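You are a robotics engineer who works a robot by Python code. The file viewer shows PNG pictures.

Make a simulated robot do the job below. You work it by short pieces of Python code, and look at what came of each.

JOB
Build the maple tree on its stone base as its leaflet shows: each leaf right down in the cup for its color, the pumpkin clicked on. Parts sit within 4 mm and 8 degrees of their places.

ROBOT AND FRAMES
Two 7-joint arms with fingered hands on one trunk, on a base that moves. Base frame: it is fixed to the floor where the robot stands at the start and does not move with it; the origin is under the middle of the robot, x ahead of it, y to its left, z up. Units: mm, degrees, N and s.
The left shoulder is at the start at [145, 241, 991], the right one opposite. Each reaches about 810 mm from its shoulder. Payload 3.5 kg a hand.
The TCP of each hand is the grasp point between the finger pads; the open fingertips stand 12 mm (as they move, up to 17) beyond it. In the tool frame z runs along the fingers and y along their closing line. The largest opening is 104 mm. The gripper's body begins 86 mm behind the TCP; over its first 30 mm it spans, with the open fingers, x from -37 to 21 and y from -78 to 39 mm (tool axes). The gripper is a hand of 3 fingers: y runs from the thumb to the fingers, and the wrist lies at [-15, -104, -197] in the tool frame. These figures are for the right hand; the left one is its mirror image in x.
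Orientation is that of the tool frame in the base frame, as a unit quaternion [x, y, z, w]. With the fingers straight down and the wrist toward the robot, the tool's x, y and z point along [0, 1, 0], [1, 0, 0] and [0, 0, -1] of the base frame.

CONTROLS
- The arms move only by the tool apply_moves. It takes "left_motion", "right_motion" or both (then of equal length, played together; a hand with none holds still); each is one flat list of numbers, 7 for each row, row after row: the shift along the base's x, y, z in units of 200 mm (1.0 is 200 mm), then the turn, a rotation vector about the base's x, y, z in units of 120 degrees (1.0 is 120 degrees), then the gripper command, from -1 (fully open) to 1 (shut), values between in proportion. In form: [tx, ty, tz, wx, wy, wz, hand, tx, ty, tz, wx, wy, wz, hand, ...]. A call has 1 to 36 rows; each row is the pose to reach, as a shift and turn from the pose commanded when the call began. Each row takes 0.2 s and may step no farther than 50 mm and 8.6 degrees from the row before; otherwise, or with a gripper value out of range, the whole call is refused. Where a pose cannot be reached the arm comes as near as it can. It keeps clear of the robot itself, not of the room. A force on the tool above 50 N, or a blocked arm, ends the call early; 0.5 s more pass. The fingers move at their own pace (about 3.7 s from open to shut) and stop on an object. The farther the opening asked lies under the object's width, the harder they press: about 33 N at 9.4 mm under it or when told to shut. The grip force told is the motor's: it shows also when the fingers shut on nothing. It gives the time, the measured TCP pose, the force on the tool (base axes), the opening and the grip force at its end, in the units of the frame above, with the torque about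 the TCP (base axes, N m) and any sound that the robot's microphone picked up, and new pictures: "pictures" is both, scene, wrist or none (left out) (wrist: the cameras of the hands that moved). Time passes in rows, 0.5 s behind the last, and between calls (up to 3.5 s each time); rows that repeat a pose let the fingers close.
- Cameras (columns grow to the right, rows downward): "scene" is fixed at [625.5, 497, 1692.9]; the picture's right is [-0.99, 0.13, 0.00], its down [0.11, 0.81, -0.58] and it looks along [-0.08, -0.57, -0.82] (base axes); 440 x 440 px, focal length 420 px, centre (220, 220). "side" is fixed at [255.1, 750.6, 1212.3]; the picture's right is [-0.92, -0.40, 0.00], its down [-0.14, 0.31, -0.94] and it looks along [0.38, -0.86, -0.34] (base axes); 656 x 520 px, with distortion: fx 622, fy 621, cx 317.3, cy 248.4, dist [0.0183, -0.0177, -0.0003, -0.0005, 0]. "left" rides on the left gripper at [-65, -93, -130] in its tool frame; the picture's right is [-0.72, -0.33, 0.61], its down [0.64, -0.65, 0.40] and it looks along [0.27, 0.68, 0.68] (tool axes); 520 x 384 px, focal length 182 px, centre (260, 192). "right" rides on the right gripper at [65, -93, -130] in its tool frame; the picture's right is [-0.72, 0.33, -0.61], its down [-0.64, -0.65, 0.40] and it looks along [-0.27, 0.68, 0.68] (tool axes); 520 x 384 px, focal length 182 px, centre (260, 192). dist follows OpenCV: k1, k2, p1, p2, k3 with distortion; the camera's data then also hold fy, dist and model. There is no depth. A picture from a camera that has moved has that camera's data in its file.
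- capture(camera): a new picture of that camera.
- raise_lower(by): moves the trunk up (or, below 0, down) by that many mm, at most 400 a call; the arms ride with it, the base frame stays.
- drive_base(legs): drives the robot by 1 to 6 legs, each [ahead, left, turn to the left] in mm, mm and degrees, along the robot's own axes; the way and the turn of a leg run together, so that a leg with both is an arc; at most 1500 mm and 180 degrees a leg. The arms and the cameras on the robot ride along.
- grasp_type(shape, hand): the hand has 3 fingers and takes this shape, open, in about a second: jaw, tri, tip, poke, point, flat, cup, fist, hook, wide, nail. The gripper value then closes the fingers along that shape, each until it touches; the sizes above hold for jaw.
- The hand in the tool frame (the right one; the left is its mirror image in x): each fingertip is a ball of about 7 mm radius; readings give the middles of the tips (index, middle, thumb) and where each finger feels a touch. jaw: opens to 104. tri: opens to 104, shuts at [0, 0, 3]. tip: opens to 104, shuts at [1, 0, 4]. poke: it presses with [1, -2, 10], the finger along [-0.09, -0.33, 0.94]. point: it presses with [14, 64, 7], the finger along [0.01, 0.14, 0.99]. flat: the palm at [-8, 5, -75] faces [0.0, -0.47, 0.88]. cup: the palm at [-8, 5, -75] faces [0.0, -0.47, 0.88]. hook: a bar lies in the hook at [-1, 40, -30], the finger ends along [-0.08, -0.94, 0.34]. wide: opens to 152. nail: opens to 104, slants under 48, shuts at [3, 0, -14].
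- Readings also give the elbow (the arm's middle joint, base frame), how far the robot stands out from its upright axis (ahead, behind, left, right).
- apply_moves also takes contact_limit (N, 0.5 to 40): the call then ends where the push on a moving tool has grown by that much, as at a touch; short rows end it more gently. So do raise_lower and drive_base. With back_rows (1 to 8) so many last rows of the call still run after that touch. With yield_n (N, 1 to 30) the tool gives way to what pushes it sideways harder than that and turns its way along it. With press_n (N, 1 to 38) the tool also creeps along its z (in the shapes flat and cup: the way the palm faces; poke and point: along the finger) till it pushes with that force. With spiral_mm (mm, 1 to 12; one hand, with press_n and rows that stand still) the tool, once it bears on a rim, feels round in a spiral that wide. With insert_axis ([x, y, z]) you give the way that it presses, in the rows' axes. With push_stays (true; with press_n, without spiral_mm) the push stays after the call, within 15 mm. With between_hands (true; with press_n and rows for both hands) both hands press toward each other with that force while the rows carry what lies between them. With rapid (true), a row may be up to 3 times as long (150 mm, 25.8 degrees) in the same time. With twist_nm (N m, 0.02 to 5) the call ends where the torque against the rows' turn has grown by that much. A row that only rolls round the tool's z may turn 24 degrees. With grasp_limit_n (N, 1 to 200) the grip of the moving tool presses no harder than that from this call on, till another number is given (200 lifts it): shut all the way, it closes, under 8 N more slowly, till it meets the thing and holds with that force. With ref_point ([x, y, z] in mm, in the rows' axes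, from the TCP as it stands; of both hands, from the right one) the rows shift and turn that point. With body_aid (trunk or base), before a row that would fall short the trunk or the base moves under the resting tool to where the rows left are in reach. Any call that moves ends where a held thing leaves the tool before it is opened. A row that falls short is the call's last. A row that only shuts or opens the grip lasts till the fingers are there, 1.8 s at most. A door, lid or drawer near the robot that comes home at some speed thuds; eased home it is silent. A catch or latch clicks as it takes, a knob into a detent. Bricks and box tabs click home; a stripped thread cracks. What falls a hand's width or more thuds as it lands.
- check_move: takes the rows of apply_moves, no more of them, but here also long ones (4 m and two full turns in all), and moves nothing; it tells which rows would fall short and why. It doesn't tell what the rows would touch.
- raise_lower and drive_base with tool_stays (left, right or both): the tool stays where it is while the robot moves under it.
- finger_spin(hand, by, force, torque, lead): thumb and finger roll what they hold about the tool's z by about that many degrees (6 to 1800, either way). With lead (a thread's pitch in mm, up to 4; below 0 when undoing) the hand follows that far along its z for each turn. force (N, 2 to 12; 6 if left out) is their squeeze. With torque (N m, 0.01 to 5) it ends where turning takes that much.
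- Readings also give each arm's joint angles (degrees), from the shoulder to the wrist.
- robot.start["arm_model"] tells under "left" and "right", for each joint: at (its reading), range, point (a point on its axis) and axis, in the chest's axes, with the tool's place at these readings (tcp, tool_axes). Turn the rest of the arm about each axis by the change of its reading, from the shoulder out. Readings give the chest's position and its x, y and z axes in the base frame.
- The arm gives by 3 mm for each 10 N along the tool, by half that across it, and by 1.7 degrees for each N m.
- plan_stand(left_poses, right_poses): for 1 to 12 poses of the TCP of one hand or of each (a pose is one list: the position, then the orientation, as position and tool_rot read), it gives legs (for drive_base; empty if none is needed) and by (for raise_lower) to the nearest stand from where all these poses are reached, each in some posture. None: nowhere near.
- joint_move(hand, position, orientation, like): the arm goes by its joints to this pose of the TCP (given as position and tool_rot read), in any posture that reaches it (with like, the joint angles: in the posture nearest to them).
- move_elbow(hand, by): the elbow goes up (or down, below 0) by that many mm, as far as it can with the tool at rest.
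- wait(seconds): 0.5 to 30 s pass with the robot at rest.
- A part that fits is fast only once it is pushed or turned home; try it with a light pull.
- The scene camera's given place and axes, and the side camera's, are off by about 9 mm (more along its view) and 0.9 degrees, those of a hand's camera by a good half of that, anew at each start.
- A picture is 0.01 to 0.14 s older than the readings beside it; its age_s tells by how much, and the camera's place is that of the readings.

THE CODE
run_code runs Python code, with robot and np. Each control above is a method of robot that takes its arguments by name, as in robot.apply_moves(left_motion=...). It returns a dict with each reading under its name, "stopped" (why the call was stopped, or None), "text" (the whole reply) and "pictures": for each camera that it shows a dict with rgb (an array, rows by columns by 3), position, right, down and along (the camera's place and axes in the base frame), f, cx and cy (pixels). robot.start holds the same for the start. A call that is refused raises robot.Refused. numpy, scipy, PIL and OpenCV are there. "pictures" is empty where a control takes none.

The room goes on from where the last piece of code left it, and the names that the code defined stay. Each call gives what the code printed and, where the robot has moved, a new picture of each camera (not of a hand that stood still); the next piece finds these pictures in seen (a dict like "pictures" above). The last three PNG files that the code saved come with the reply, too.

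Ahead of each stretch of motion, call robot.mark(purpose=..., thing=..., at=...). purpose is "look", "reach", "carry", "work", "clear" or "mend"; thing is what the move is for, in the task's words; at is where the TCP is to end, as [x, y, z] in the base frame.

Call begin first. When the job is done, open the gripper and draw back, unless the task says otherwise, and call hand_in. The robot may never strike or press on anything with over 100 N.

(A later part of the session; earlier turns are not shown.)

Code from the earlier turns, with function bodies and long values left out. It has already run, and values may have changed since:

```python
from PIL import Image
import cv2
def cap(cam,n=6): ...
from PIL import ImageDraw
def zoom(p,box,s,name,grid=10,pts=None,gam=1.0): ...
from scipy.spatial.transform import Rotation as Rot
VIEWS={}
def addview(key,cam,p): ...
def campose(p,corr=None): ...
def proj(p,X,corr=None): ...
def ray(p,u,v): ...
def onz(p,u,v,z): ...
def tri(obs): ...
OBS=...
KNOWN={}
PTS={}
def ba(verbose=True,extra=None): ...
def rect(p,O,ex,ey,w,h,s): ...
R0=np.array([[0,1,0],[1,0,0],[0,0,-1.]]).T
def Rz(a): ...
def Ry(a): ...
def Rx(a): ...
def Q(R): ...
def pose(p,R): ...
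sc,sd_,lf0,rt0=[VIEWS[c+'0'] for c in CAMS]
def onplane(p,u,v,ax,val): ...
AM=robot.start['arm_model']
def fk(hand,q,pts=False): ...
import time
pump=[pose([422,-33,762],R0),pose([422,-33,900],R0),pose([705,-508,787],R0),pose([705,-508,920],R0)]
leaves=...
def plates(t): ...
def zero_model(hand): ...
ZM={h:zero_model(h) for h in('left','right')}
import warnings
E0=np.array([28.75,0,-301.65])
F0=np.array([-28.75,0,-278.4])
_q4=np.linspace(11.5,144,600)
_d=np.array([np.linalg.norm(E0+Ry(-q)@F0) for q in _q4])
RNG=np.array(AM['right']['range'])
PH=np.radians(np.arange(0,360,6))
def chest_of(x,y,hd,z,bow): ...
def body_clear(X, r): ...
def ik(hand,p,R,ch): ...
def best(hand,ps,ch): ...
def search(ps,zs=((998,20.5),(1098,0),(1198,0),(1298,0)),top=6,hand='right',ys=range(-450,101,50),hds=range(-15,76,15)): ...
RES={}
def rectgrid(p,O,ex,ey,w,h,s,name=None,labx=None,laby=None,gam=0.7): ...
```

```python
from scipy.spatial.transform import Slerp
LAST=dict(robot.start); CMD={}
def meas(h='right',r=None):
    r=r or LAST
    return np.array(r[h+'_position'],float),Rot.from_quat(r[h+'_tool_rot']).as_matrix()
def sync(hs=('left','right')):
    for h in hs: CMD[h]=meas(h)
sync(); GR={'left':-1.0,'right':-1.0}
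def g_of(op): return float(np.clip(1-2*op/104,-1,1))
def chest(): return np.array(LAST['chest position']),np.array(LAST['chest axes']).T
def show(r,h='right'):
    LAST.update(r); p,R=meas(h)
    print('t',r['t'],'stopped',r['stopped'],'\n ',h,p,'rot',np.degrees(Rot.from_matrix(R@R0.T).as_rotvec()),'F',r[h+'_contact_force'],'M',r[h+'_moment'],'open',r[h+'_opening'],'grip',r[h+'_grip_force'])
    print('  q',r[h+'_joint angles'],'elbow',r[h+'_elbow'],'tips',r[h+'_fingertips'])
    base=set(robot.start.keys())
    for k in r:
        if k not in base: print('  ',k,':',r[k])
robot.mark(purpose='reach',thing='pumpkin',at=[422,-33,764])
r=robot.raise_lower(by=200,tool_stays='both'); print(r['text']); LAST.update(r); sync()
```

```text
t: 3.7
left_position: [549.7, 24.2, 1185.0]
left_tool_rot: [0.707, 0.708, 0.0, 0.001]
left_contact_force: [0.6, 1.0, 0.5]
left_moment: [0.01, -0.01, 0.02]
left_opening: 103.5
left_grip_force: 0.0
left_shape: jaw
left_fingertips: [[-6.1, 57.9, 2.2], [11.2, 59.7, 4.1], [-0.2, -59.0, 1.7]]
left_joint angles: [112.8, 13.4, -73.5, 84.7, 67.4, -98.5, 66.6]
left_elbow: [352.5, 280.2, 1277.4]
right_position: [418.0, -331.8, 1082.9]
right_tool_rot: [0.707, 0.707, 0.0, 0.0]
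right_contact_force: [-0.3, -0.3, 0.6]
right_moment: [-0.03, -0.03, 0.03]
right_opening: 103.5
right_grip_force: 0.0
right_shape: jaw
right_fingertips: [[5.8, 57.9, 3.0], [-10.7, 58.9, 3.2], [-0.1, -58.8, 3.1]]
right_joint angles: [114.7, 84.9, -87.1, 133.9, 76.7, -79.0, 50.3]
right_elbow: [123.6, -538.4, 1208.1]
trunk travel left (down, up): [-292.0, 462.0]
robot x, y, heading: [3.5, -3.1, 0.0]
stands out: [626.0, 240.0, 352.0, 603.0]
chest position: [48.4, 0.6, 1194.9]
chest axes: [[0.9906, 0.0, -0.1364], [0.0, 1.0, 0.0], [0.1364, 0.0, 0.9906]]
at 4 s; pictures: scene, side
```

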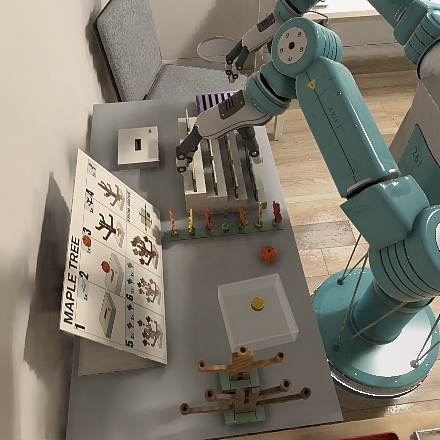

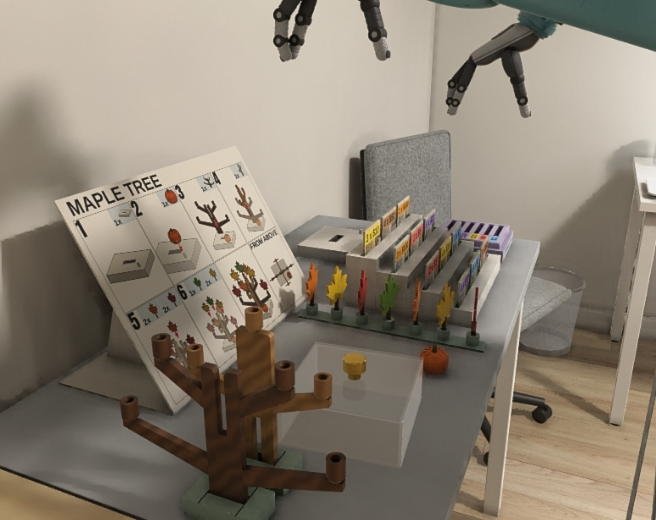

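```python
def tips(h='right',r=None):
    r=r or LAST; p,R=meas(h,r); return p+np.array(r[h+'_fingertips'])@R.T
STATE={}
def snap(tag,cams=('scene','side','right'),n=6):
    STATE[tag]={k:v for k,v in LAST.items() if k!='pictures'}
    return [addview(c+tag,c,cap(c,n)) for c in cams]
sc1,sd1=snap('1',('scene','side'))
def crop(p,c,half,s,pts=None,circ=None,gam=1.0,grid=5,lines=None):
    hx,hy=(half,half) if np.isscalar(half) else half
    box=(int(c[0])-hx,int(c[1])-hy,int(c[0])+hx,int(c[1])+hy)
    zoom(p,box,s,'/tmp/_z.png',grid=grid,pts=pts,gam=gam); im=Image.open('/tmp/_z.png').copy(); d=ImageDraw.Draw(im)
    if circ is not None:
        for (u,v),r in circ:
            X=(u-box[0])*s;Y=(v-box[1])*s; d.ellipse([X-r*s,Y-r*s,X+r*s,Y+r*s],outline=(255,0,255))
    if lines is not None:
        for L in lines:
            q=(proj(p,np.array(L))-box[:2])*s; d.line([tuple(x) for x in q],fill=(0,255,0))
    return im
def mosaic(ims,name,cols=None):
    cols=cols or len(ims); w=max(i.width for i in ims);h=max(i.height for i in ims);rows=-(-len(ims)//cols)
    M=Image.new('RGB',(w*cols,h*rows))
    for k,i in enumerate(ims): M.paste(i,((k%cols)*w,(k//cols)*h))
    M.save(name)
def ballc(p,X,r):
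    C,R=campose(p); return [(proj(p,x),p['f']*r/((x-C)@R[:,2])) for x in np.atleast_2d(X)]
for v,nm in((sd1,'a.png'),(sc1,'b.png')):
    ims=[]
    for h in('left','right'):
        T=tips(h); print(h,proj(v,T))
        for c in (T[:2].mean(0),T[2]): ims.append(crop(v,proj(v,c),18,14,circ=ballc(v,T,7)))
    mosaic(ims,nm,2)
```

```text
left [[298.21  52.53]
 [290.92  54.62]
 [386.18  53.83]]
right [[454.92 110.08]
 [456.35 109.08]
 [526.8  113.12]]
left [[188.47 161.36]
 [188.36 170.05]
 [259.1  157.26]]
right [[234.49  79.35]
 [233.03  75.14]
 [282.85  74.07]]
at 4 s; pictures: a.png, _z.png, b.png
```

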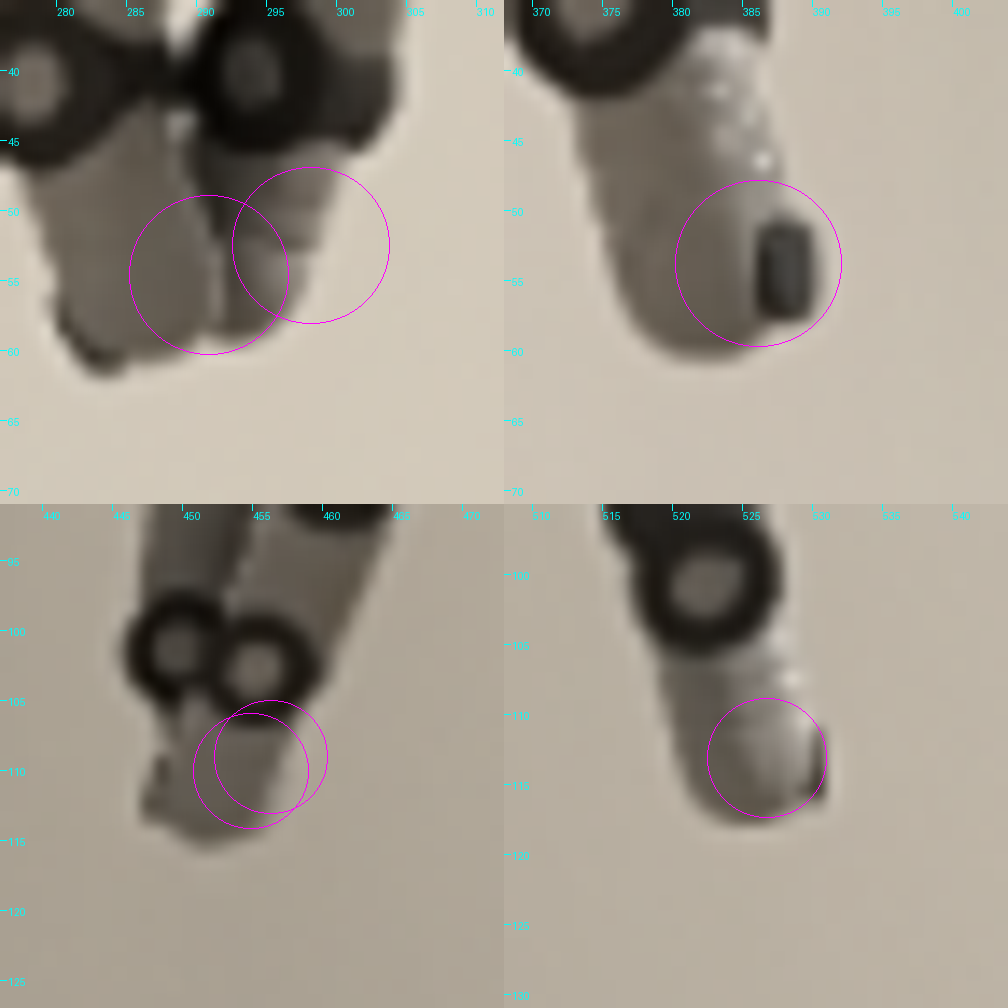

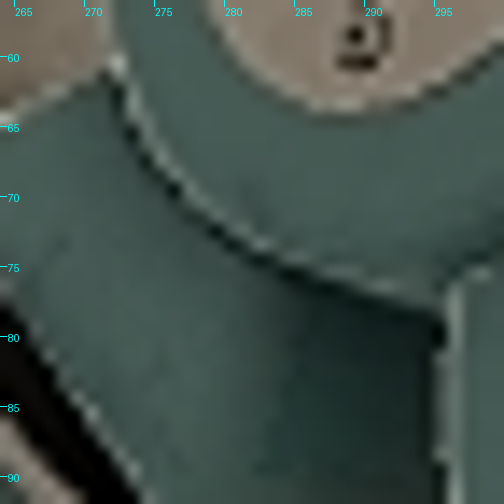

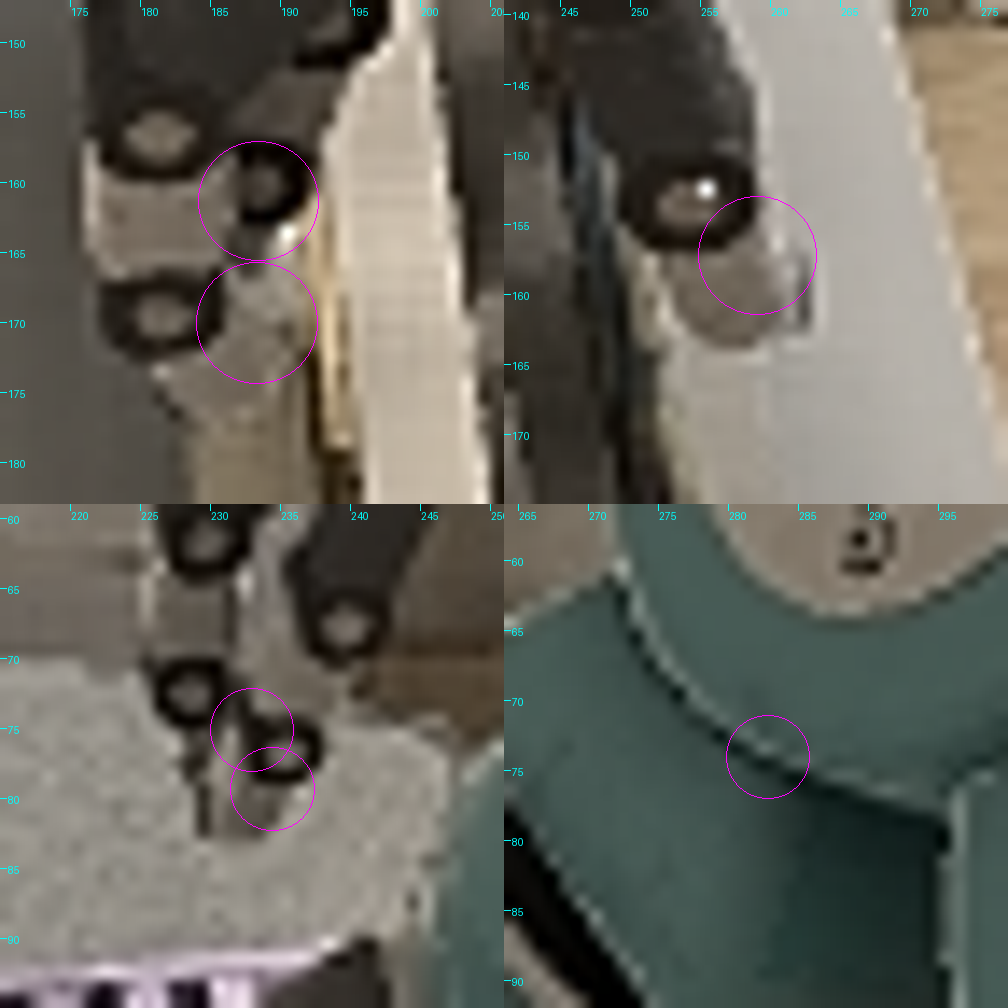

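```python
def crop(p,c,half,s,pts=None,circ=None,gam=1.0,grid=5,lines=None):
    hx,hy=(half,half) if np.isscalar(half) else half
    box=(int(c[0])-hx,int(c[1])-hy,int(c[0])+hx,int(c[1])+hy)
    zoom(p,box,s,'/tmp/_z.bmp',grid=grid,pts=pts,gam=gam); im=Image.open('/tmp/_z.bmp').copy(); d=ImageDraw.Draw(im)
    if circ is not None:
        for (u,v),r in circ:
            X=(u-box[0])*s;Y=(v-box[1])*s; d.ellipse([X-r*s,Y-r*s,X+r*s,Y+r*s],outline=(255,0,255))
    if lines is not None:
        for L in lines:
            q=(proj(p,np.array(L,float))-box[:2])*s; d.line([tuple(x) for x in q],fill=(0,255,0))
    d.text((im.width-130,im.height-12),'org %d,%d s %g'%(box[0],box[1],s),fill=(255,255,0))
    return im
TL_,TR_=tips('left'),tips('right')
for n,X,o in [('t1li',TL_[0],{'side1':(292.0,53.7)}),('t1lm',TL_[1],{'side1':(285.6,55.4),'scene1':(185.8,172.5)}),('t1lt',TL_[2],{'side1':(382.4,54.6),'scene1':(257.2,159.5)}),
              ('t1ri',TR_[0],{'side1':(451.9,111.2),'scene1':(232.0,80.1)}),('t1rt',TR_[2],{'side1':(525.4,113.6)})]:
    OBS[n]=o; KNOWN[n]=(X,0.6)
ba()
def path(h,wps,v=42,w=7.5,acc=16,rad=50,start=None):
    """wps: list of (p,R,g); rounded corners, eased speed; gives list of (p,R,g)"""
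    p0,Rs0=start or CMD[h]; P=[np.array(p0,float)]+[np.array(a[0],float) for a in wps]
    Rs=[Rs0];G=[GR[h]]
    for a in wps: Rs.append(Rs[-1] if a[1] is None else a[1]); G.append(G[-1] if a[2] is None else a[2])
    n=len(P)-1; u=np.linspace(0,n,400*n+1); P=np.array(P)
    X=np.c_[[np.interp(u,np.arange(n+1),P[:,k]) for k in range(3)]].T
    L=np.linalg.norm(np.diff(P,axis=0),axis=1)+1e-9
    for i in range(1,n):
        rr=rad if np.isscalar(rad) else rad[i-1]
        fa=min(rr/L[i-1],.5);fb=min(rr/L[i],.5); A=P[i]+(P[i-1]-P[i])*fa;B=P[i]+(P[i+1]-P[i])*fb
        m=(u>=i-fa)&(u<=i+fb); t=np.interp(u[m],[i-fa,i,i+fb],[0,.5,1])[:,None]; X[m]=(1-t)**2*A+2*t*(1-t)*P[i]+t*t*B
    sl=Slerp(np.arange(n+1),Rot.from_matrix(np.array(Rs))); RR=sl(u)
    ds=np.maximum(np.linalg.norm(np.diff(X,axis=0),axis=1),np.degrees((RR[1:]*RR[:-1].inv()).magnitude())*v/w)+1e-9
    s=np.r_[0,np.cumsum(ds)]; sm=(s[1:]+s[:-1])/2
    vel=np.minimum(v,np.sqrt(2*acc*np.minimum(sm,s[-1]-sm))); T=np.r_[0,np.cumsum(ds/vel)]
    N=max(1,int(np.ceil(T[-1]))); uu=np.interp(np.arange(1,N+1)/N*T[-1],T,u); uu[-1]=n
    return [(np.array([np.interp(x,u,X[:,k]) for k in range(3)]),sl(x).as_matrix(),float(np.interp(x,np.arange(n+1),G))) for x in uu]
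def flat(h,rows):
    p0,Rc=CMD[h]; out=[]
    for p,R,g in rows: out+=list((p-p0)/200)+list(np.degrees(Rot.from_matrix(R@Rc.T).as_rotvec())/120)+[g]
    return [float(x) for x in out]
def args(rr,lr):
    if rr and lr:
        n=max(len(rr),len(lr)); rr=rr+[rr[-1]]*(n-len(rr)); lr=lr+[lr[-1]]*(n-len(lr))
    a={}
    if rr:a['right_motion']=flat('right',rr)
    if lr:a['left_motion']=flat('left',lr)
    return a
def check(rr=None,lr=None):
    r=robot.check_move(**args(rr,lr)); print('rows',len(rr or lr),r['text']); return r
def run(rr=None,lr=None,**kw):
    r=robot.apply_moves(**args(rr,lr),**kw); show(r,'right' if rr else 'left')
    for h,rows in(('right',rr),('left',lr)):
        if rows:
            GR[h]=rows[-1][2]
            e=meas(h)[0]-rows[-1][0]; print('  err',h,e)
            if r['stopped'] or 'press_n' in kw or 'yield_n' in kw or np.linalg.norm(e)>4: CMD[h]=(meas(h)[0],CMD[h][1] if np.allclose(rows[-1][1],CMD[h][1],atol=1e-6) else meas(h)[1])
            else: CMD[h]=(rows[-1][0],rows[-1][1])
    return r
ps=PTS['pstem']
rr=path('right',[([ps[0],ps[1]-20,960],R0,g_of(80)),([ps[0],ps[1],850],R0,g_of(64))],rad=80)
lr=path('left',[([410,390,1100],R0,None)])
check(rr,lr)
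print(best('left',pose([410,390,1100],R0),chest()),best('right',pose([ps[0],ps[1],764],R0),chest()))
```

```text
b++ [ 798.43 -385.95  777.1 ] sd [2.01 2.55 2.34] {}
b+- [ 797.34 -535.05  776.99] sd [2.3  3.62 2.81] {}
b-+ [ 677.3  -380.67  781.06] sd [2.04 3.38 4.13] {}
slot [ 737.85 -459.77  777.56] sd [1.92 2.83 2.38] {}
pegtop [ 697.92 -504.7   791.21] sd [1.91 3.19 2.36] {}
pstem [419.5  -37.04 790.28] sd [1.33 1.42 1.55] {}
knob [481.69 123.57 838.71] sd [1.38 1.42 1.51] {}
Ltop [541.33 255.27 948.12] sd [1.29 1.44 1.25] {}
L- [465.81 256.35 890.6 ] sd [1.46 1.47 1.46] {}
L+ [616.09 253.9  889.67] sd [1.49 1.64 1.53] {}
Du+ [607.96 317.98 934.46] sd [1.42 1.61 1.35] {}
Du- [476.18 319.32 934.47] sd [1.46 1.53 1.4 ] {}
Dl+ [656.09 317.68 852.65] sd [1.7  1.79 1.72] {}
Dl- [427.2  319.78 852.31] sd [1.73 1.74 1.8 ] {}
rack++ [ 612.84 -190.01  848.35] sd [1.29 1.79 1.61] {}
rack-+ [ 391.91 -189.13  781.33] sd [1.35 1.71 1.63] {}
strip-+ [ 361.9  -112.78  755.  ] sd [1.44 1.62 1.69] {}
lfTR [ 836.77 -215.65 1014.98] sd [1.59 1.77 1.52] {}
lfTL [ 842.31  201.95 1015.59] sd [1.52 1.65 1.35] {}
lfBL [692.47 202.67 754.42] sd [1.75 1.72 1.91] {}
t1li [ 608.19   18.44 1182.7 ] sd [0.58 0.6  0.48] {}
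t1lm [ 609.19   35.49 1181.07] sd [0.5  0.55 0.47] {}
t1lt [ 490.5    23.89 1183.1 ] sd [0.48 0.55 0.47] {}
t1ri [ 476.29 -326.   1079.81] sd [0.54 0.58 0.52] {}
t1rt [ 358.82 -331.97 1080.07] sd [0.57 0.6  0.55] {}
scene [ 8.89 -2.95 10.83  0.03  0.05 -0.19] [2.11 1.77 2.66 0.13 0.16 0.18]
side [-1.52 -0.53  5.5   0.21  0.25  0.26] [1.91 2.29 2.8  0.15 0.12 0.16]
left [10.09 -0.75 -3.46  0.23  0.11  0.04] [1.59 1.65 1.17 0.21 0.17 0.13]
right [ 0.55 -3.38 -6.37  0.07 -0.39  0.31] [2.1  2.05 1.34 0.2  0.22 0.16]
rows 13 every row is in reach
left fingertips at the last pose, as now bent (base frame): [[469.0, 385.0, 1097.0], [470.0, 402.0, 1096.0], [352.0, 391.0, 1099.0]]
right fingertips at the last pose, as now bent (base frame): [[477.0, -31.0, 846.0], [478.0, -48.0, 845.0], [360.0, -37.0, 847.0]]
(np.float64(16.0786267491047), array([ 26.5 ,  75.78,  13.72, 127.92,  76.22, -94.27,  33.46]), array([ 116.26,  535.19, 1137.18])) (np.float64(34.06683803792971), array([  73.67,   18.97, -111.29,  108.33,   20.51,  -80.93,  108.09]), array([ 332.13, -312.6 , 1062.29]))
at 4 s; pictures: scene, side
```

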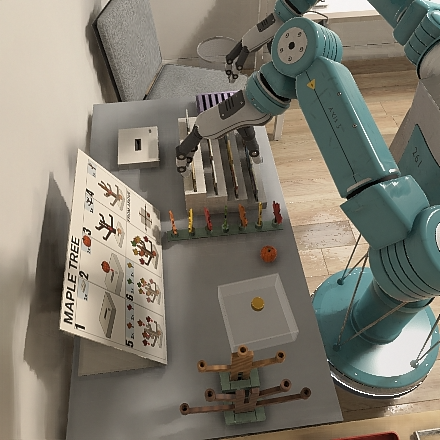

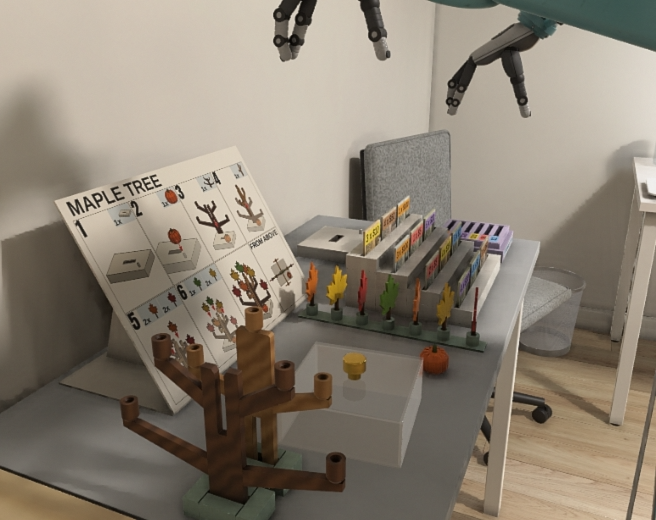

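```python
robot.mark(purpose='reach',thing='pumpkin',at=[419.5,-37,770])
r=run(rr,lr)
sc2,sd2,rt2,lf2=snap('2',('scene','side','right','left'))
def overlay(v,name,s=2.5,box=None,names=None):
    names=[n for n in (names or PTS) if n not in KNOWN]
    C,R=campose(v); names=[n for n in names if (PTS[n]-C)@R[:,2]>20]
    H,W=v['rgb'].shape[:2]
    zoom(v,box or (0,0,W,H),s,name,grid=20,pts=[proj(v,PTS[n]) for n in names],gam=0.8)
overlay(rt2,'a.png'); overlay(lf2,'b.png')
ims=[]
for v in(sd2,sc2,rt2):
    T=tips()
    for c in (T[:2].mean(0),T[2]): ims.append(crop(v,proj(v,c),20,11,circ=ballc(v,T,7)))
mosaic(ims,'c.png',2)
print([proj(v,tips()) for v in(sd2,sc2,rt2)])
```

```text
t 6.8 stopped None 
  right [418.6 -37.3 849. ] rot [0. 0. 0.] F [-0.8, 0.3, 0.3] M [0.0, 0.0, 0.03] open 62.1 grip 0.0
  q [82.2, 21.1, -105.6, 119.2, 30.6, -88.8, 106.1] elbow [348.4, -324.4, 1106.7] tips [[6.5, 39.9, 4.1], [-10.5, 38.7, 4.0], [-0.3, -36.0, 2.3]]
   left joints allow a turn about the tool's z of : [190.0, -50.0]
   right joints allow a turn about the tool's z of : [80.0, -80.0]
  err right [-0.9  -0.26 -1.  ]
  err left [1.  0.3 0.5]
[array([[408.36, 306.85],
       [412.44, 302.29],
       [464.15, 312.95]]), array([[255.67, 240.63],
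       [254.88, 234.61],
       [286.45, 234.35]]), array([[263.66, 199.24],
       [274.17, 209.32],
       [242.39, 265.61]])]
at 7 s; pictures: scene, right, left, side, a.png, b.png, c.png
```

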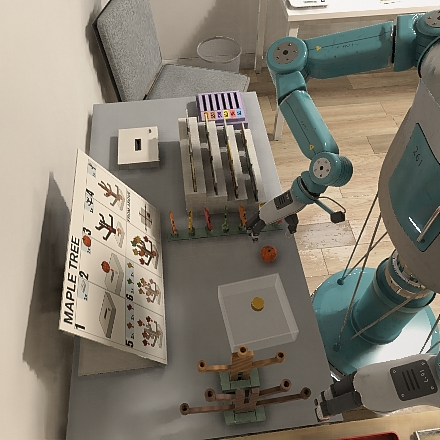

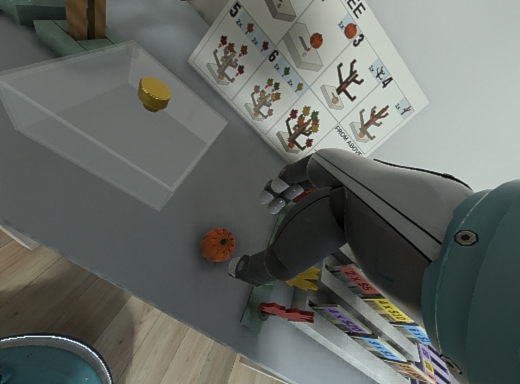

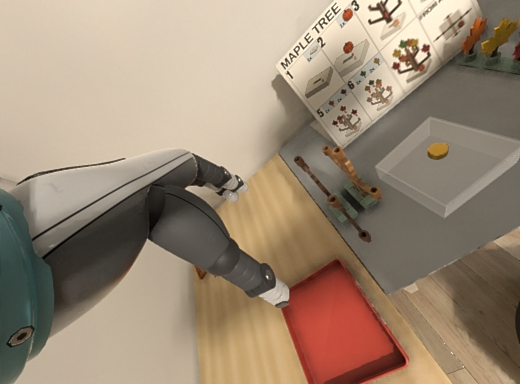

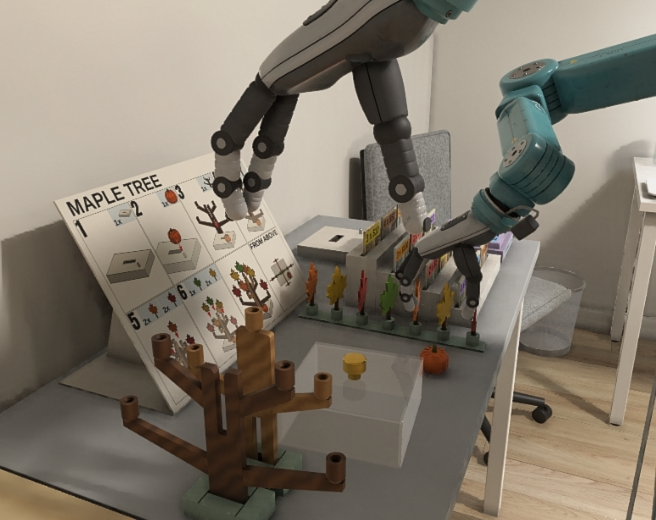

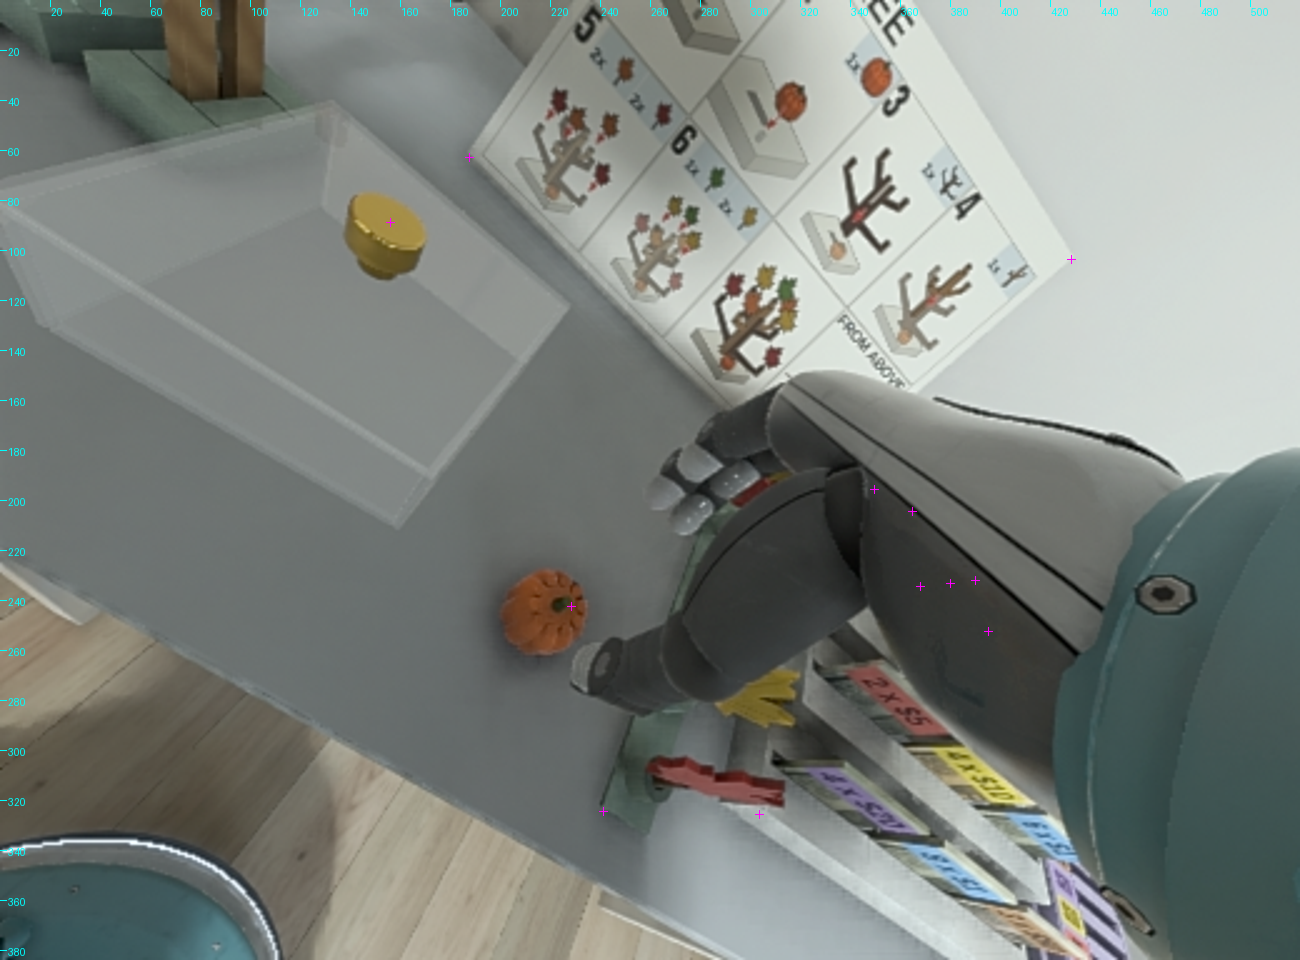

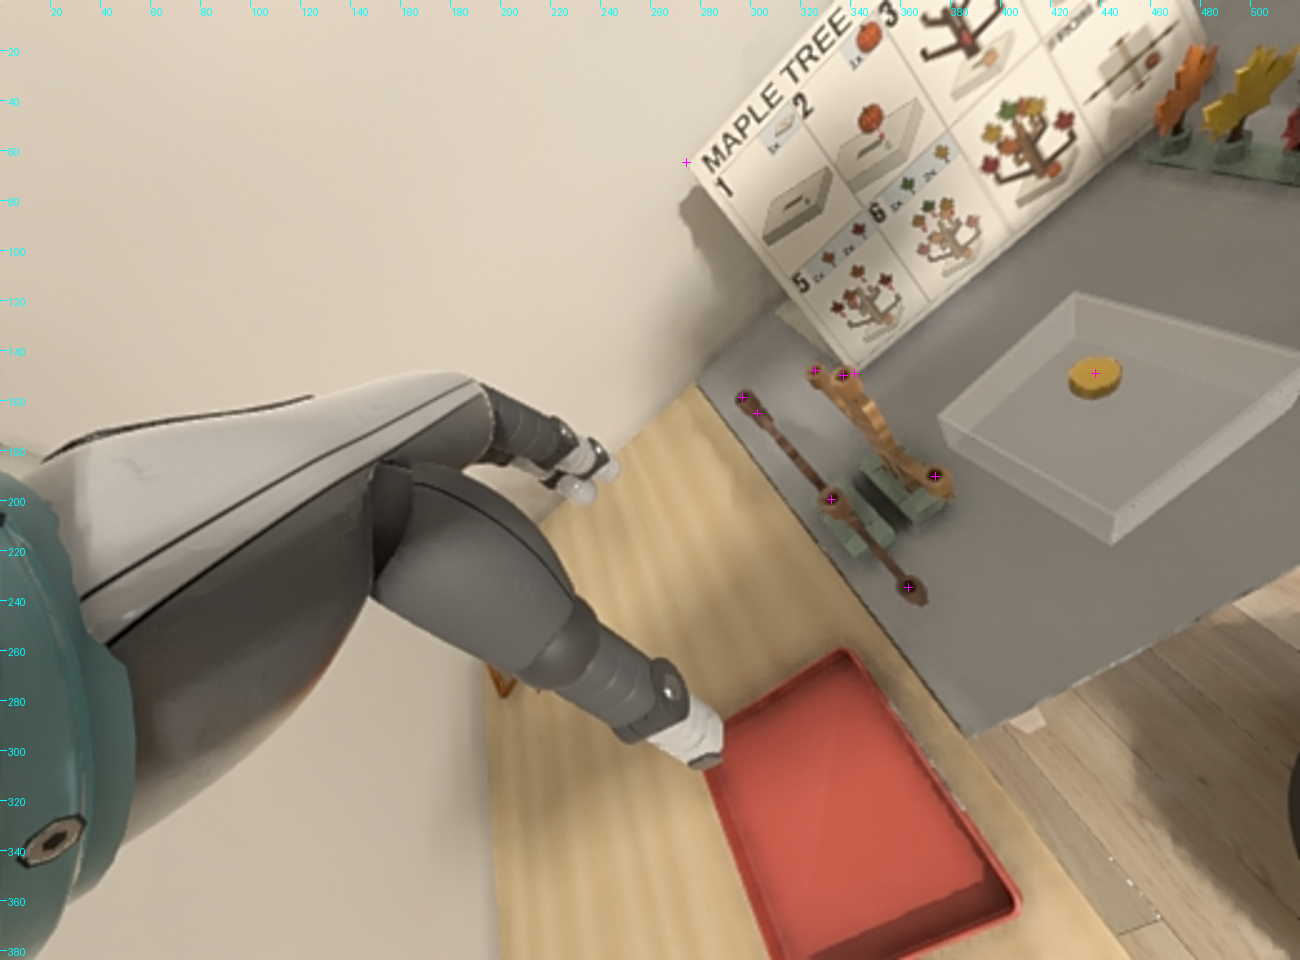

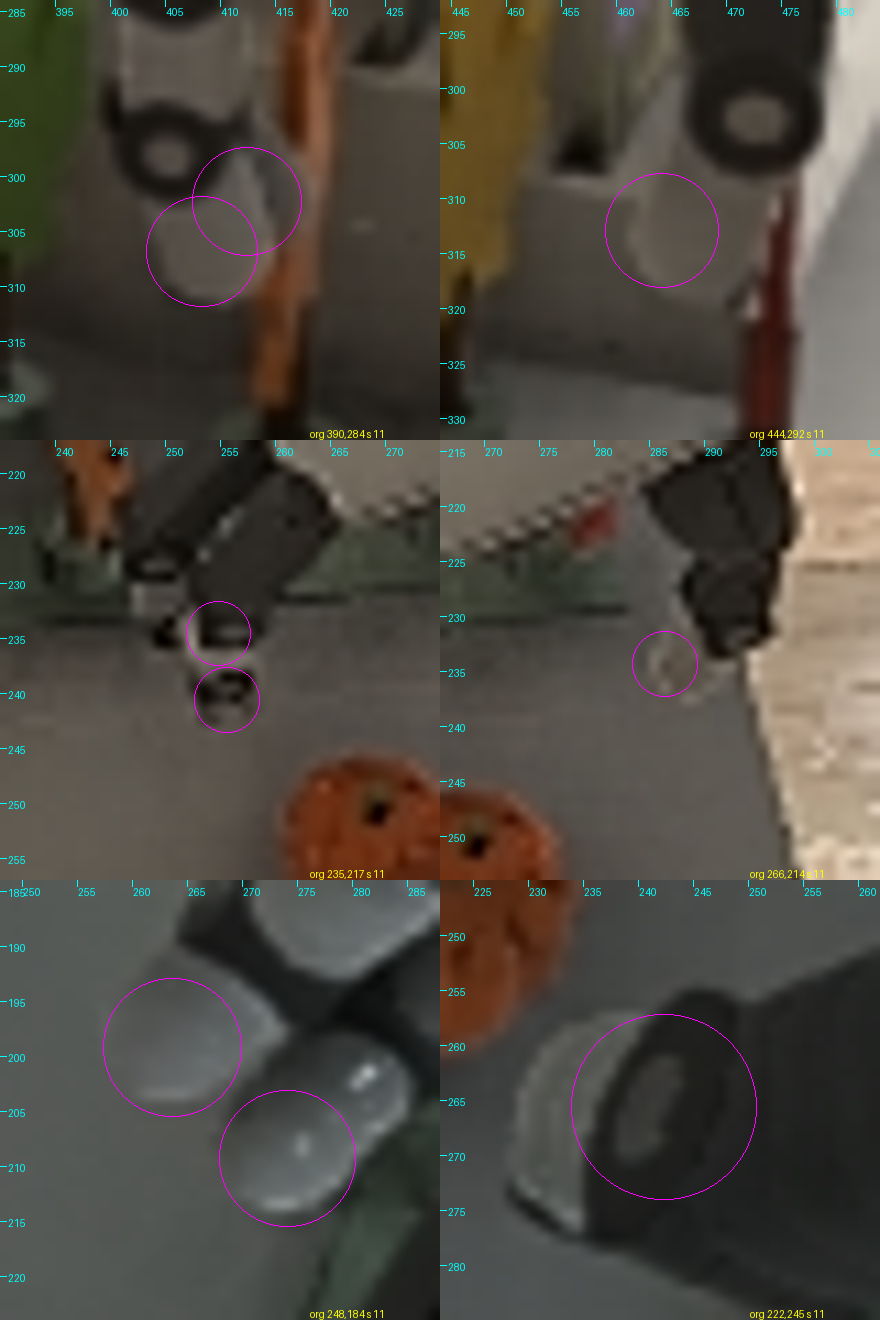

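```python
def cap(cam,n=6):
    acc=None
    for i in range(n):
        r=robot.capture(camera=cam); p=r['pictures'][cam]
        acc=p['rgb'].astype(np.float32) if acc is None else acc+p['rgb']
    LAST.update({k:v for k,v in r.items() if k!='pictures'})
    q=dict(p); q['rgb']=np.clip(acc/n+0.5,0,255).astype(np.uint8); return q
r=robot.capture(camera='right'); print(r['text']); print({k:v for k,v in r['pictures']['right'].items() if k!='rgb'}); print({k:v for k,v in rt2.items() if k not in('rgb','_R')})
sc2,sd2,rt2,lf2=snap('2',('scene','side','right','left'))
def sheet(items,name,half=12,s=12,cols=4,gam=0.75):
    ims=[]
    for k,n in items:
        v=VIEWS[k]; X=PTS[n] if isinstance(n,str) else np.array(n,float); q=proj(v,X)
        im=crop(v,q,half,s,pts=[q],gam=gam); ImageDraw.Draw(im).text((30,im.height-24),'%s %s (%.1f,%.1f)'%(k,n if isinstance(n,str) else '',*q),fill=(255,255,0)); ims.append(im)
    mosaic(ims,name,cols)
sheet([('right2',n) for n in['pstem','lfTR','lfBL','strip-+']]+[('left2',n) for n in['lfTL','knob','Ltop','L-','L+','Du+','Du-','Dl-']],'a.png')
ims=[]
for v,h in((sd2,'right'),(rt2,'right'),(sd2,'left')):
    T=tips(h); print(proj(v,T))
    for c in (T[:2].mean(0),T[2]): ims.append(crop(v,proj(v,c),24,10,circ=ballc(v,T,7),gam=.7))
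mosaic(ims,'b.png',2)
```

```text
taken
{'position': array([325.9,  27.4, 978. ]), 'right': array([ 0.33, -0.72,  0.61]), 'down': array([-0.65, -0.64, -0.4 ]), 'along': array([ 0.68, -0.27, -0.68]), 'f': 182.2, 'cx': 260.0, 'cy': 192.0, 'age_s': 0.104}
{'position': array([325.9,  27.4, 978. ]), 'right': array([ 0.33, -0.72,  0.61]), 'down': array([-0.65, -0.64, -0.4 ]), 'along': array([ 0.68, -0.27, -0.68]), 'f': 182.2, 'cx': 260.0, 'cy': 192.0, 'age_s': 0.104, 'cam': 'right'}
[[408.36 306.85]
 [412.44 302.29]
 [464.15 312.95]]
[[263.66 199.24]
 [274.17 209.32]
 [242.39 265.61]]
[[247.23 202.4 ]
 [232.18 211.15]
 [409.79 223.62]]
at 7 s; pictures: a.png, b.png
```

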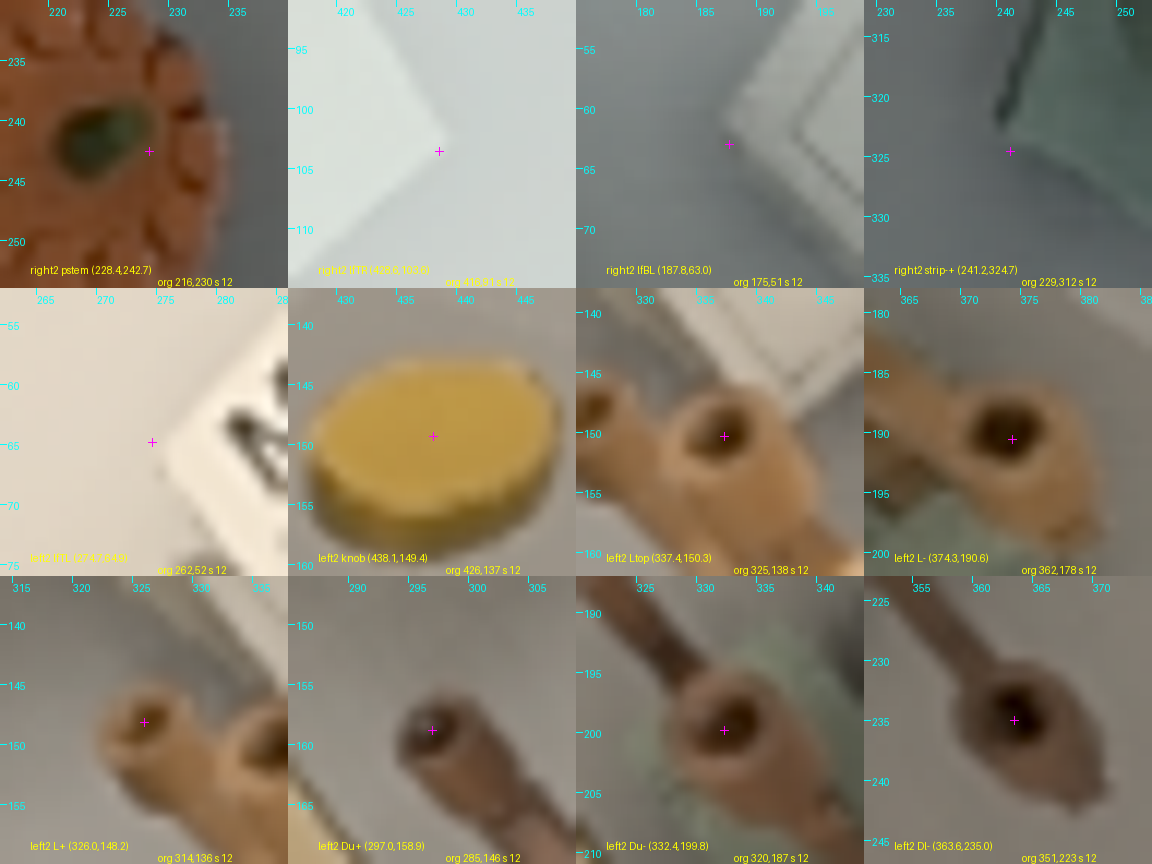

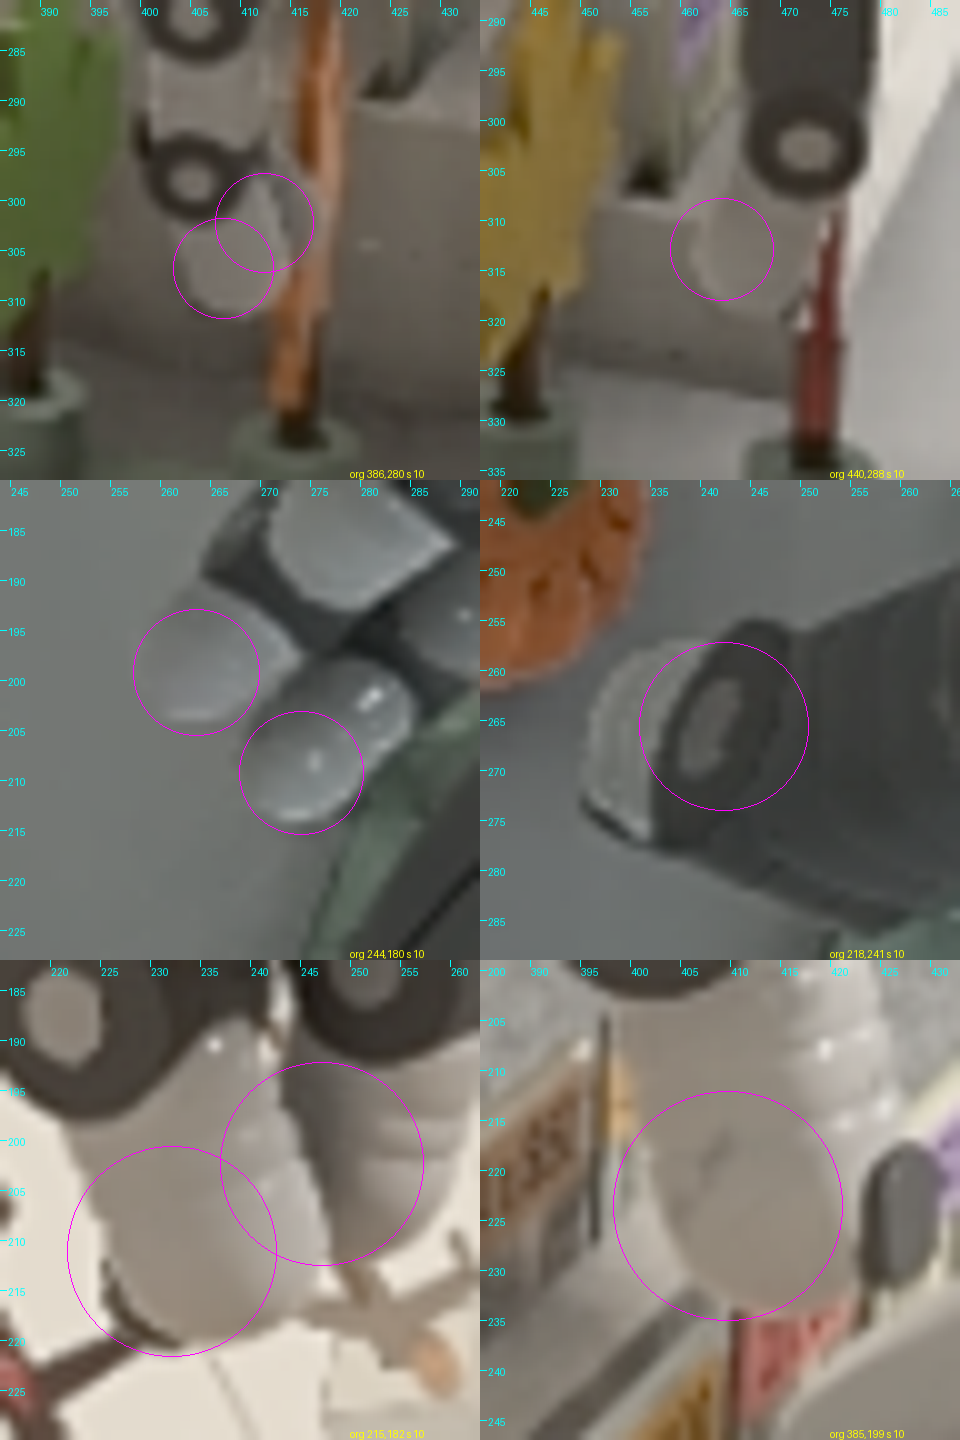

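```python
def addobs(k,d):
    for n,q in d.items(): OBS.setdefault(n,{})[k]=q
addobs('right2',{'pstem':(226.6,240.8),'lfTR':(429.2,102.5),'lfBL':(186.7,61.6),'strip-+':(240.3,323.0)})
addobs('left2',{'lfTL':(275.3,65.0),'knob':(438.4,149.2),'Ltop':(336.9,150.0),'L-':(373.6,189.9),'L+':(325.7,148.2),'Du+':(296.8,158.9),'Du-':(332.2,199.3),'Dl-':(363.1,234.5)})
TL_,TR_=tips('left'),tips('right')
for n,X,o in [('t2li',TL_[0],{'side2':(250.0,201.2)}),('t2lm',TL_[1],{'side2':(235.7,210.0)}),('t2lt',TL_[2],{'side2':(413.6,222.3)}),
              ('t2ri',TR_[0],{'side2':(409.0,306.8),'right2':(264.0,198.5)}),('t2rm',TR_[1],{'right2':(274.7,208.5)})]:
    OBS[n]=o; KNOWN[n]=(X,0.9)
def extra(X):
    e=[(X[a][2]-X[b][2])/0.3 for a,b in[('b++','b+-'),('b++','b-+'),('b++','slot'),('L+','L-'),('Du+','Du-'),('Dl+','Dl-')]]
    if 'b--' in X: e.append((X['b--'][2]-X['b++'][2])/.3)
    return e
ba(False,extra)
TL,TR,BL=PTS['lfTL'],PTS['lfTR'],PTS['lfBL']
W=np.linalg.norm(TR-TL);H=np.linalg.norm(BL-TL);ex=(TR-TL)/W;ey=(BL-TL)/H
LF=(TL.copy(),ex.copy(),ey.copy())
PATCH=[(45,20),(100,20),(150,20),(120,52),(200,52),(225,52),(300,52),(330,52),(395,52),(60,118),(165,105),(265,100),(365,105),(20,177),(70,177),(120,177),(175,177),(365,175),(265,220),(160,235),(60,240),(362,232)]
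def gray(a):
    g=a.astype(np.float32).mean(2); g=np.log(g+10); return cv2.GaussianBlur(g,(0,0),2.0)-cv2.GaussianBlur(g,(0,0),10)
REF={}
def leaflet_match(k,thr=0.85):
    O,ex,ey=LF; v=VIEWS[k]; n=0
    for i,(a,b) in enumerate(PATCH):
        c=O+a*ex+b*ey
        if i not in REF: REF[i]=gray(rect(VIEWS['side0' if b<200 else 'left0'],c-26*ex-26*ey,ex,ey,52,52,2))[20:-20,20:-20]
        C,R=campose(v); q=proj(v,c); Hh,Ww=v['rgb'].shape[:2]
        if (c-C)@R[:,2]<50 or not(12<q[0]<Ww-12 and 12<q[1]<Hh-12): continue
        g=gray(rect(v,c-26*ex-26*ey,ex,ey,52,52,2))[8:-8,8:-8]
        m=cv2.matchTemplate(g,REF[i],cv2.TM_CCOEFF_NORMED); y,x=np.unravel_index(m.argmax(),m.shape)
        if m.max()<thr or not(0<x<24 and 0<y<24): continue
        sp=lambda l,c_,r:(l-r)/(2*(l-2*c_+r))
        dx=(x+sp(*m[y,x-1:x+2])-12)/2;dy=(y+sp(*m[y-1:y+2,x])-12)/2
        LOBS.setdefault('p%d'%i,{})[k]=tuple(proj(v,c+dx*ex+dy*ey)); n+=1
    for nme,o in LOBS.items():
        if len(o)>=3: OBS[nme]=o
    return n
LOBS={}
print([leaflet_match(k) for k in['side0','scene0','left0','right0','left2','right2']])
ba(True,extra)
```

```text
[21, 20, 20, 16, 15, 15]
b++ [ 798.45 -385.38  778.39] sd [1.16 1.34 1.17] {}
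b+- [ 797.18 -534.65  778.38] sd [1.27 1.67 1.19] {}
b-+ [ 678.7  -382.22  778.42] sd [1.16 1.39 1.2 ] {}
slot [ 737.87 -459.28  778.4 ] sd [1.11 1.41 1.17] {}
pegtop [ 697.69 -503.67  792.11] sd [1.31 2.19 1.58] {}
pstem [420.6  -35.55 789.64] sd [0.67 0.78 0.87] {'side0': (-0.1, 0.7), 'right2': (0.8, 0.2)}
knob [482.75 123.91 838.5 ] sd [0.69 0.94 0.82] {'left2': (-0.7, -0.1)}
Ltop [542.51 255.99 948.18] sd [0.64 0.82 0.67] {}
L- [467.31 257.11 890.35] sd [0.63 0.82 0.65] {}
L+ [617.15 254.75 890.3 ] sd [0.8  0.91 0.67] {}
Du+ [609.28 318.55 934.47] sd [0.71 0.82 0.61] {}
Du- [477.52 320.1  934.4 ] sd [0.61 0.79 0.61] {}
Dl+ [657.75 317.86 852.58] sd [0.93 0.99 0.79] {}
Dl- [428.72 320.96 852.51] sd [0.67 0.88 0.78] {}
rack++ [ 613.3  -189.21  848.87] sd [0.85 1.19 1.11] {}
rack-+ [ 392.68 -188.62  780.91] sd [0.82 1.01 0.98] {}
strip-+ [ 363.02 -111.53  754.36] sd [0.72 0.86 0.88] {}
lfTR [ 837.06 -215.9  1015.62] sd [0.89 0.95 0.82] {}
lfTL [ 843.26  201.71 1016.29] sd [0.9  0.97 0.87] {}
lfBL [693.37 204.   755.78] sd [0.83 0.85 0.8 ] {}
t1li [ 608.41   18.51 1182.76] sd [0.61 0.62 0.45] {}
t1lm [ 609.41   35.69 1181.09] sd [0.44 0.54 0.44] {}
t1lt [ 490.71   24.13 1182.91] sd [0.42 0.55 0.43] {}
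t1ri [ 476.22 -325.91 1079.71] sd [0.5  0.57 0.49] {}
t1rt [ 358.78 -331.95 1079.9 ] sd [0.54 0.6  0.51] {}
t2li [ 468.57  384.   1098.67] sd [0.61 0.81 0.52] {}
t2lm [ 470.02  401.12 1096.68] sd [0.64 0.83 0.53] {}
t2lt [ 351.33  389.86 1098.71] sd [0.55 0.86 0.56] {}
t2ri [458.88 -31.09 844.94] sd [0.61 0.67 0.59] {}
t2rm [457.62 -48.09 845.48] sd [0.75 0.67 0.77] {}
p2 [830.6   52.81 998.8 ] sd [0.86 0.99 0.88] {}
p3 [814.81  83.22 971.22] sd [0.86 0.98 0.89] {}
p4 [813.94   3.08 971.23] sd [0.75 0.84 0.74] {}
p5 [813.5  -22.08 971.13] sd [0.77 0.86 0.76] {}
p6 [812.64 -97.1  970.99] sd [0.81 0.89 0.78] {}
p7 [ 812.3  -127.26  971.04] sd [0.82 0.91 0.79] {}
p8 [ 811.35 -192.13  970.79] sd [0.86 0.95 0.82] {}
p9 [782.79 143.46 914.16] sd [0.87 0.98 0.91] {}
p10 [787.79  38.44 925.42] sd [0.75 0.83 0.74] {}
p11 [788.93 -61.56 929.56] sd [0.8  0.88 0.78] {}
p12 [ 785.26 -161.8   924.98] sd [0.86 0.94 0.83] {}
p13 [753.79 184.02 863.32] sd [0.89 0.99 0.95] {}
p14 [752.91 134.14 863.42] sd [0.76 0.82 0.74] {}
p15 [752.44  84.06 863.36] sd [0.77 0.83 0.75] {}
p16 [751.64  29.07 863.21] sd [0.78 0.84 0.76] {}
p18 [728.99 -61.88 825.79] sd [0.84 0.9  0.83] {}
p19 [723.22  43.03 813.83] sd [0.81 0.85 0.79] {}
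p21 [ 721.68 -158.76  815.2 ] sd [0.89 1.03 0.98] {}
p17 [ 750.23 -161.18  864.46] sd [1.01 1.   0.9 ] {}
p0 [832.26 157.45 998.71] sd [0.96 1.03 0.92] {}
p1 [831.33 102.68 998.77] sd [0.97 1.09 0.94] {}
p20 [721.69 142.57 810.3 ] sd [1.2  0.96 1.04] {}
scene [ 8.93 -2.54 10.33  0.02  0.02 -0.04] [1.48 1.29 1.08 0.08 0.1  0.08]
side [-3.64  0.78  5.67  0.3   0.33  0.42] [0.76 0.8  0.98 0.06 0.06 0.08]
left [10.15  1.57 -3.9   0.57 -0.03  0.04] [0.97 0.86 0.54 0.08 0.11 0.05]
right [ 1.29 -2.2  -5.52  0.2  -0.51  0.49] [0.62 0.74 0.69 0.11 0.06 0.05]
at 7 s; pictures: none, as the robot has not moved
```

```python
def ring(c,r,R=np.eye(3),n=32):
    t=np.linspace(0,2*np.pi,n+1); return np.array(c)+np.c_[r*np.cos(t),r*np.sin(t),0*t]@R.T
def pumpkin_lines(b,R=np.eye(3),a=19.5,h=14.5):
    L=[ring(b+R@[0,0,h+h*np.sin(t)],a*np.cos(t),R) for t in np.radians([-60,-30,0,30,60])]
    return L+[[b,b+R@[0,0,37.5]]]
pb=np.array([420.5,-35.4,752.0])
mosaic([crop(v,proj(v,pb+[0,0,15]),24,12,lines=L,gam=.7) for L in(pumpkin_lines(pb),None) for v in(sd2,rt2)],'a.png',2)
```

```text
at 7 s; pictures: a.png
```

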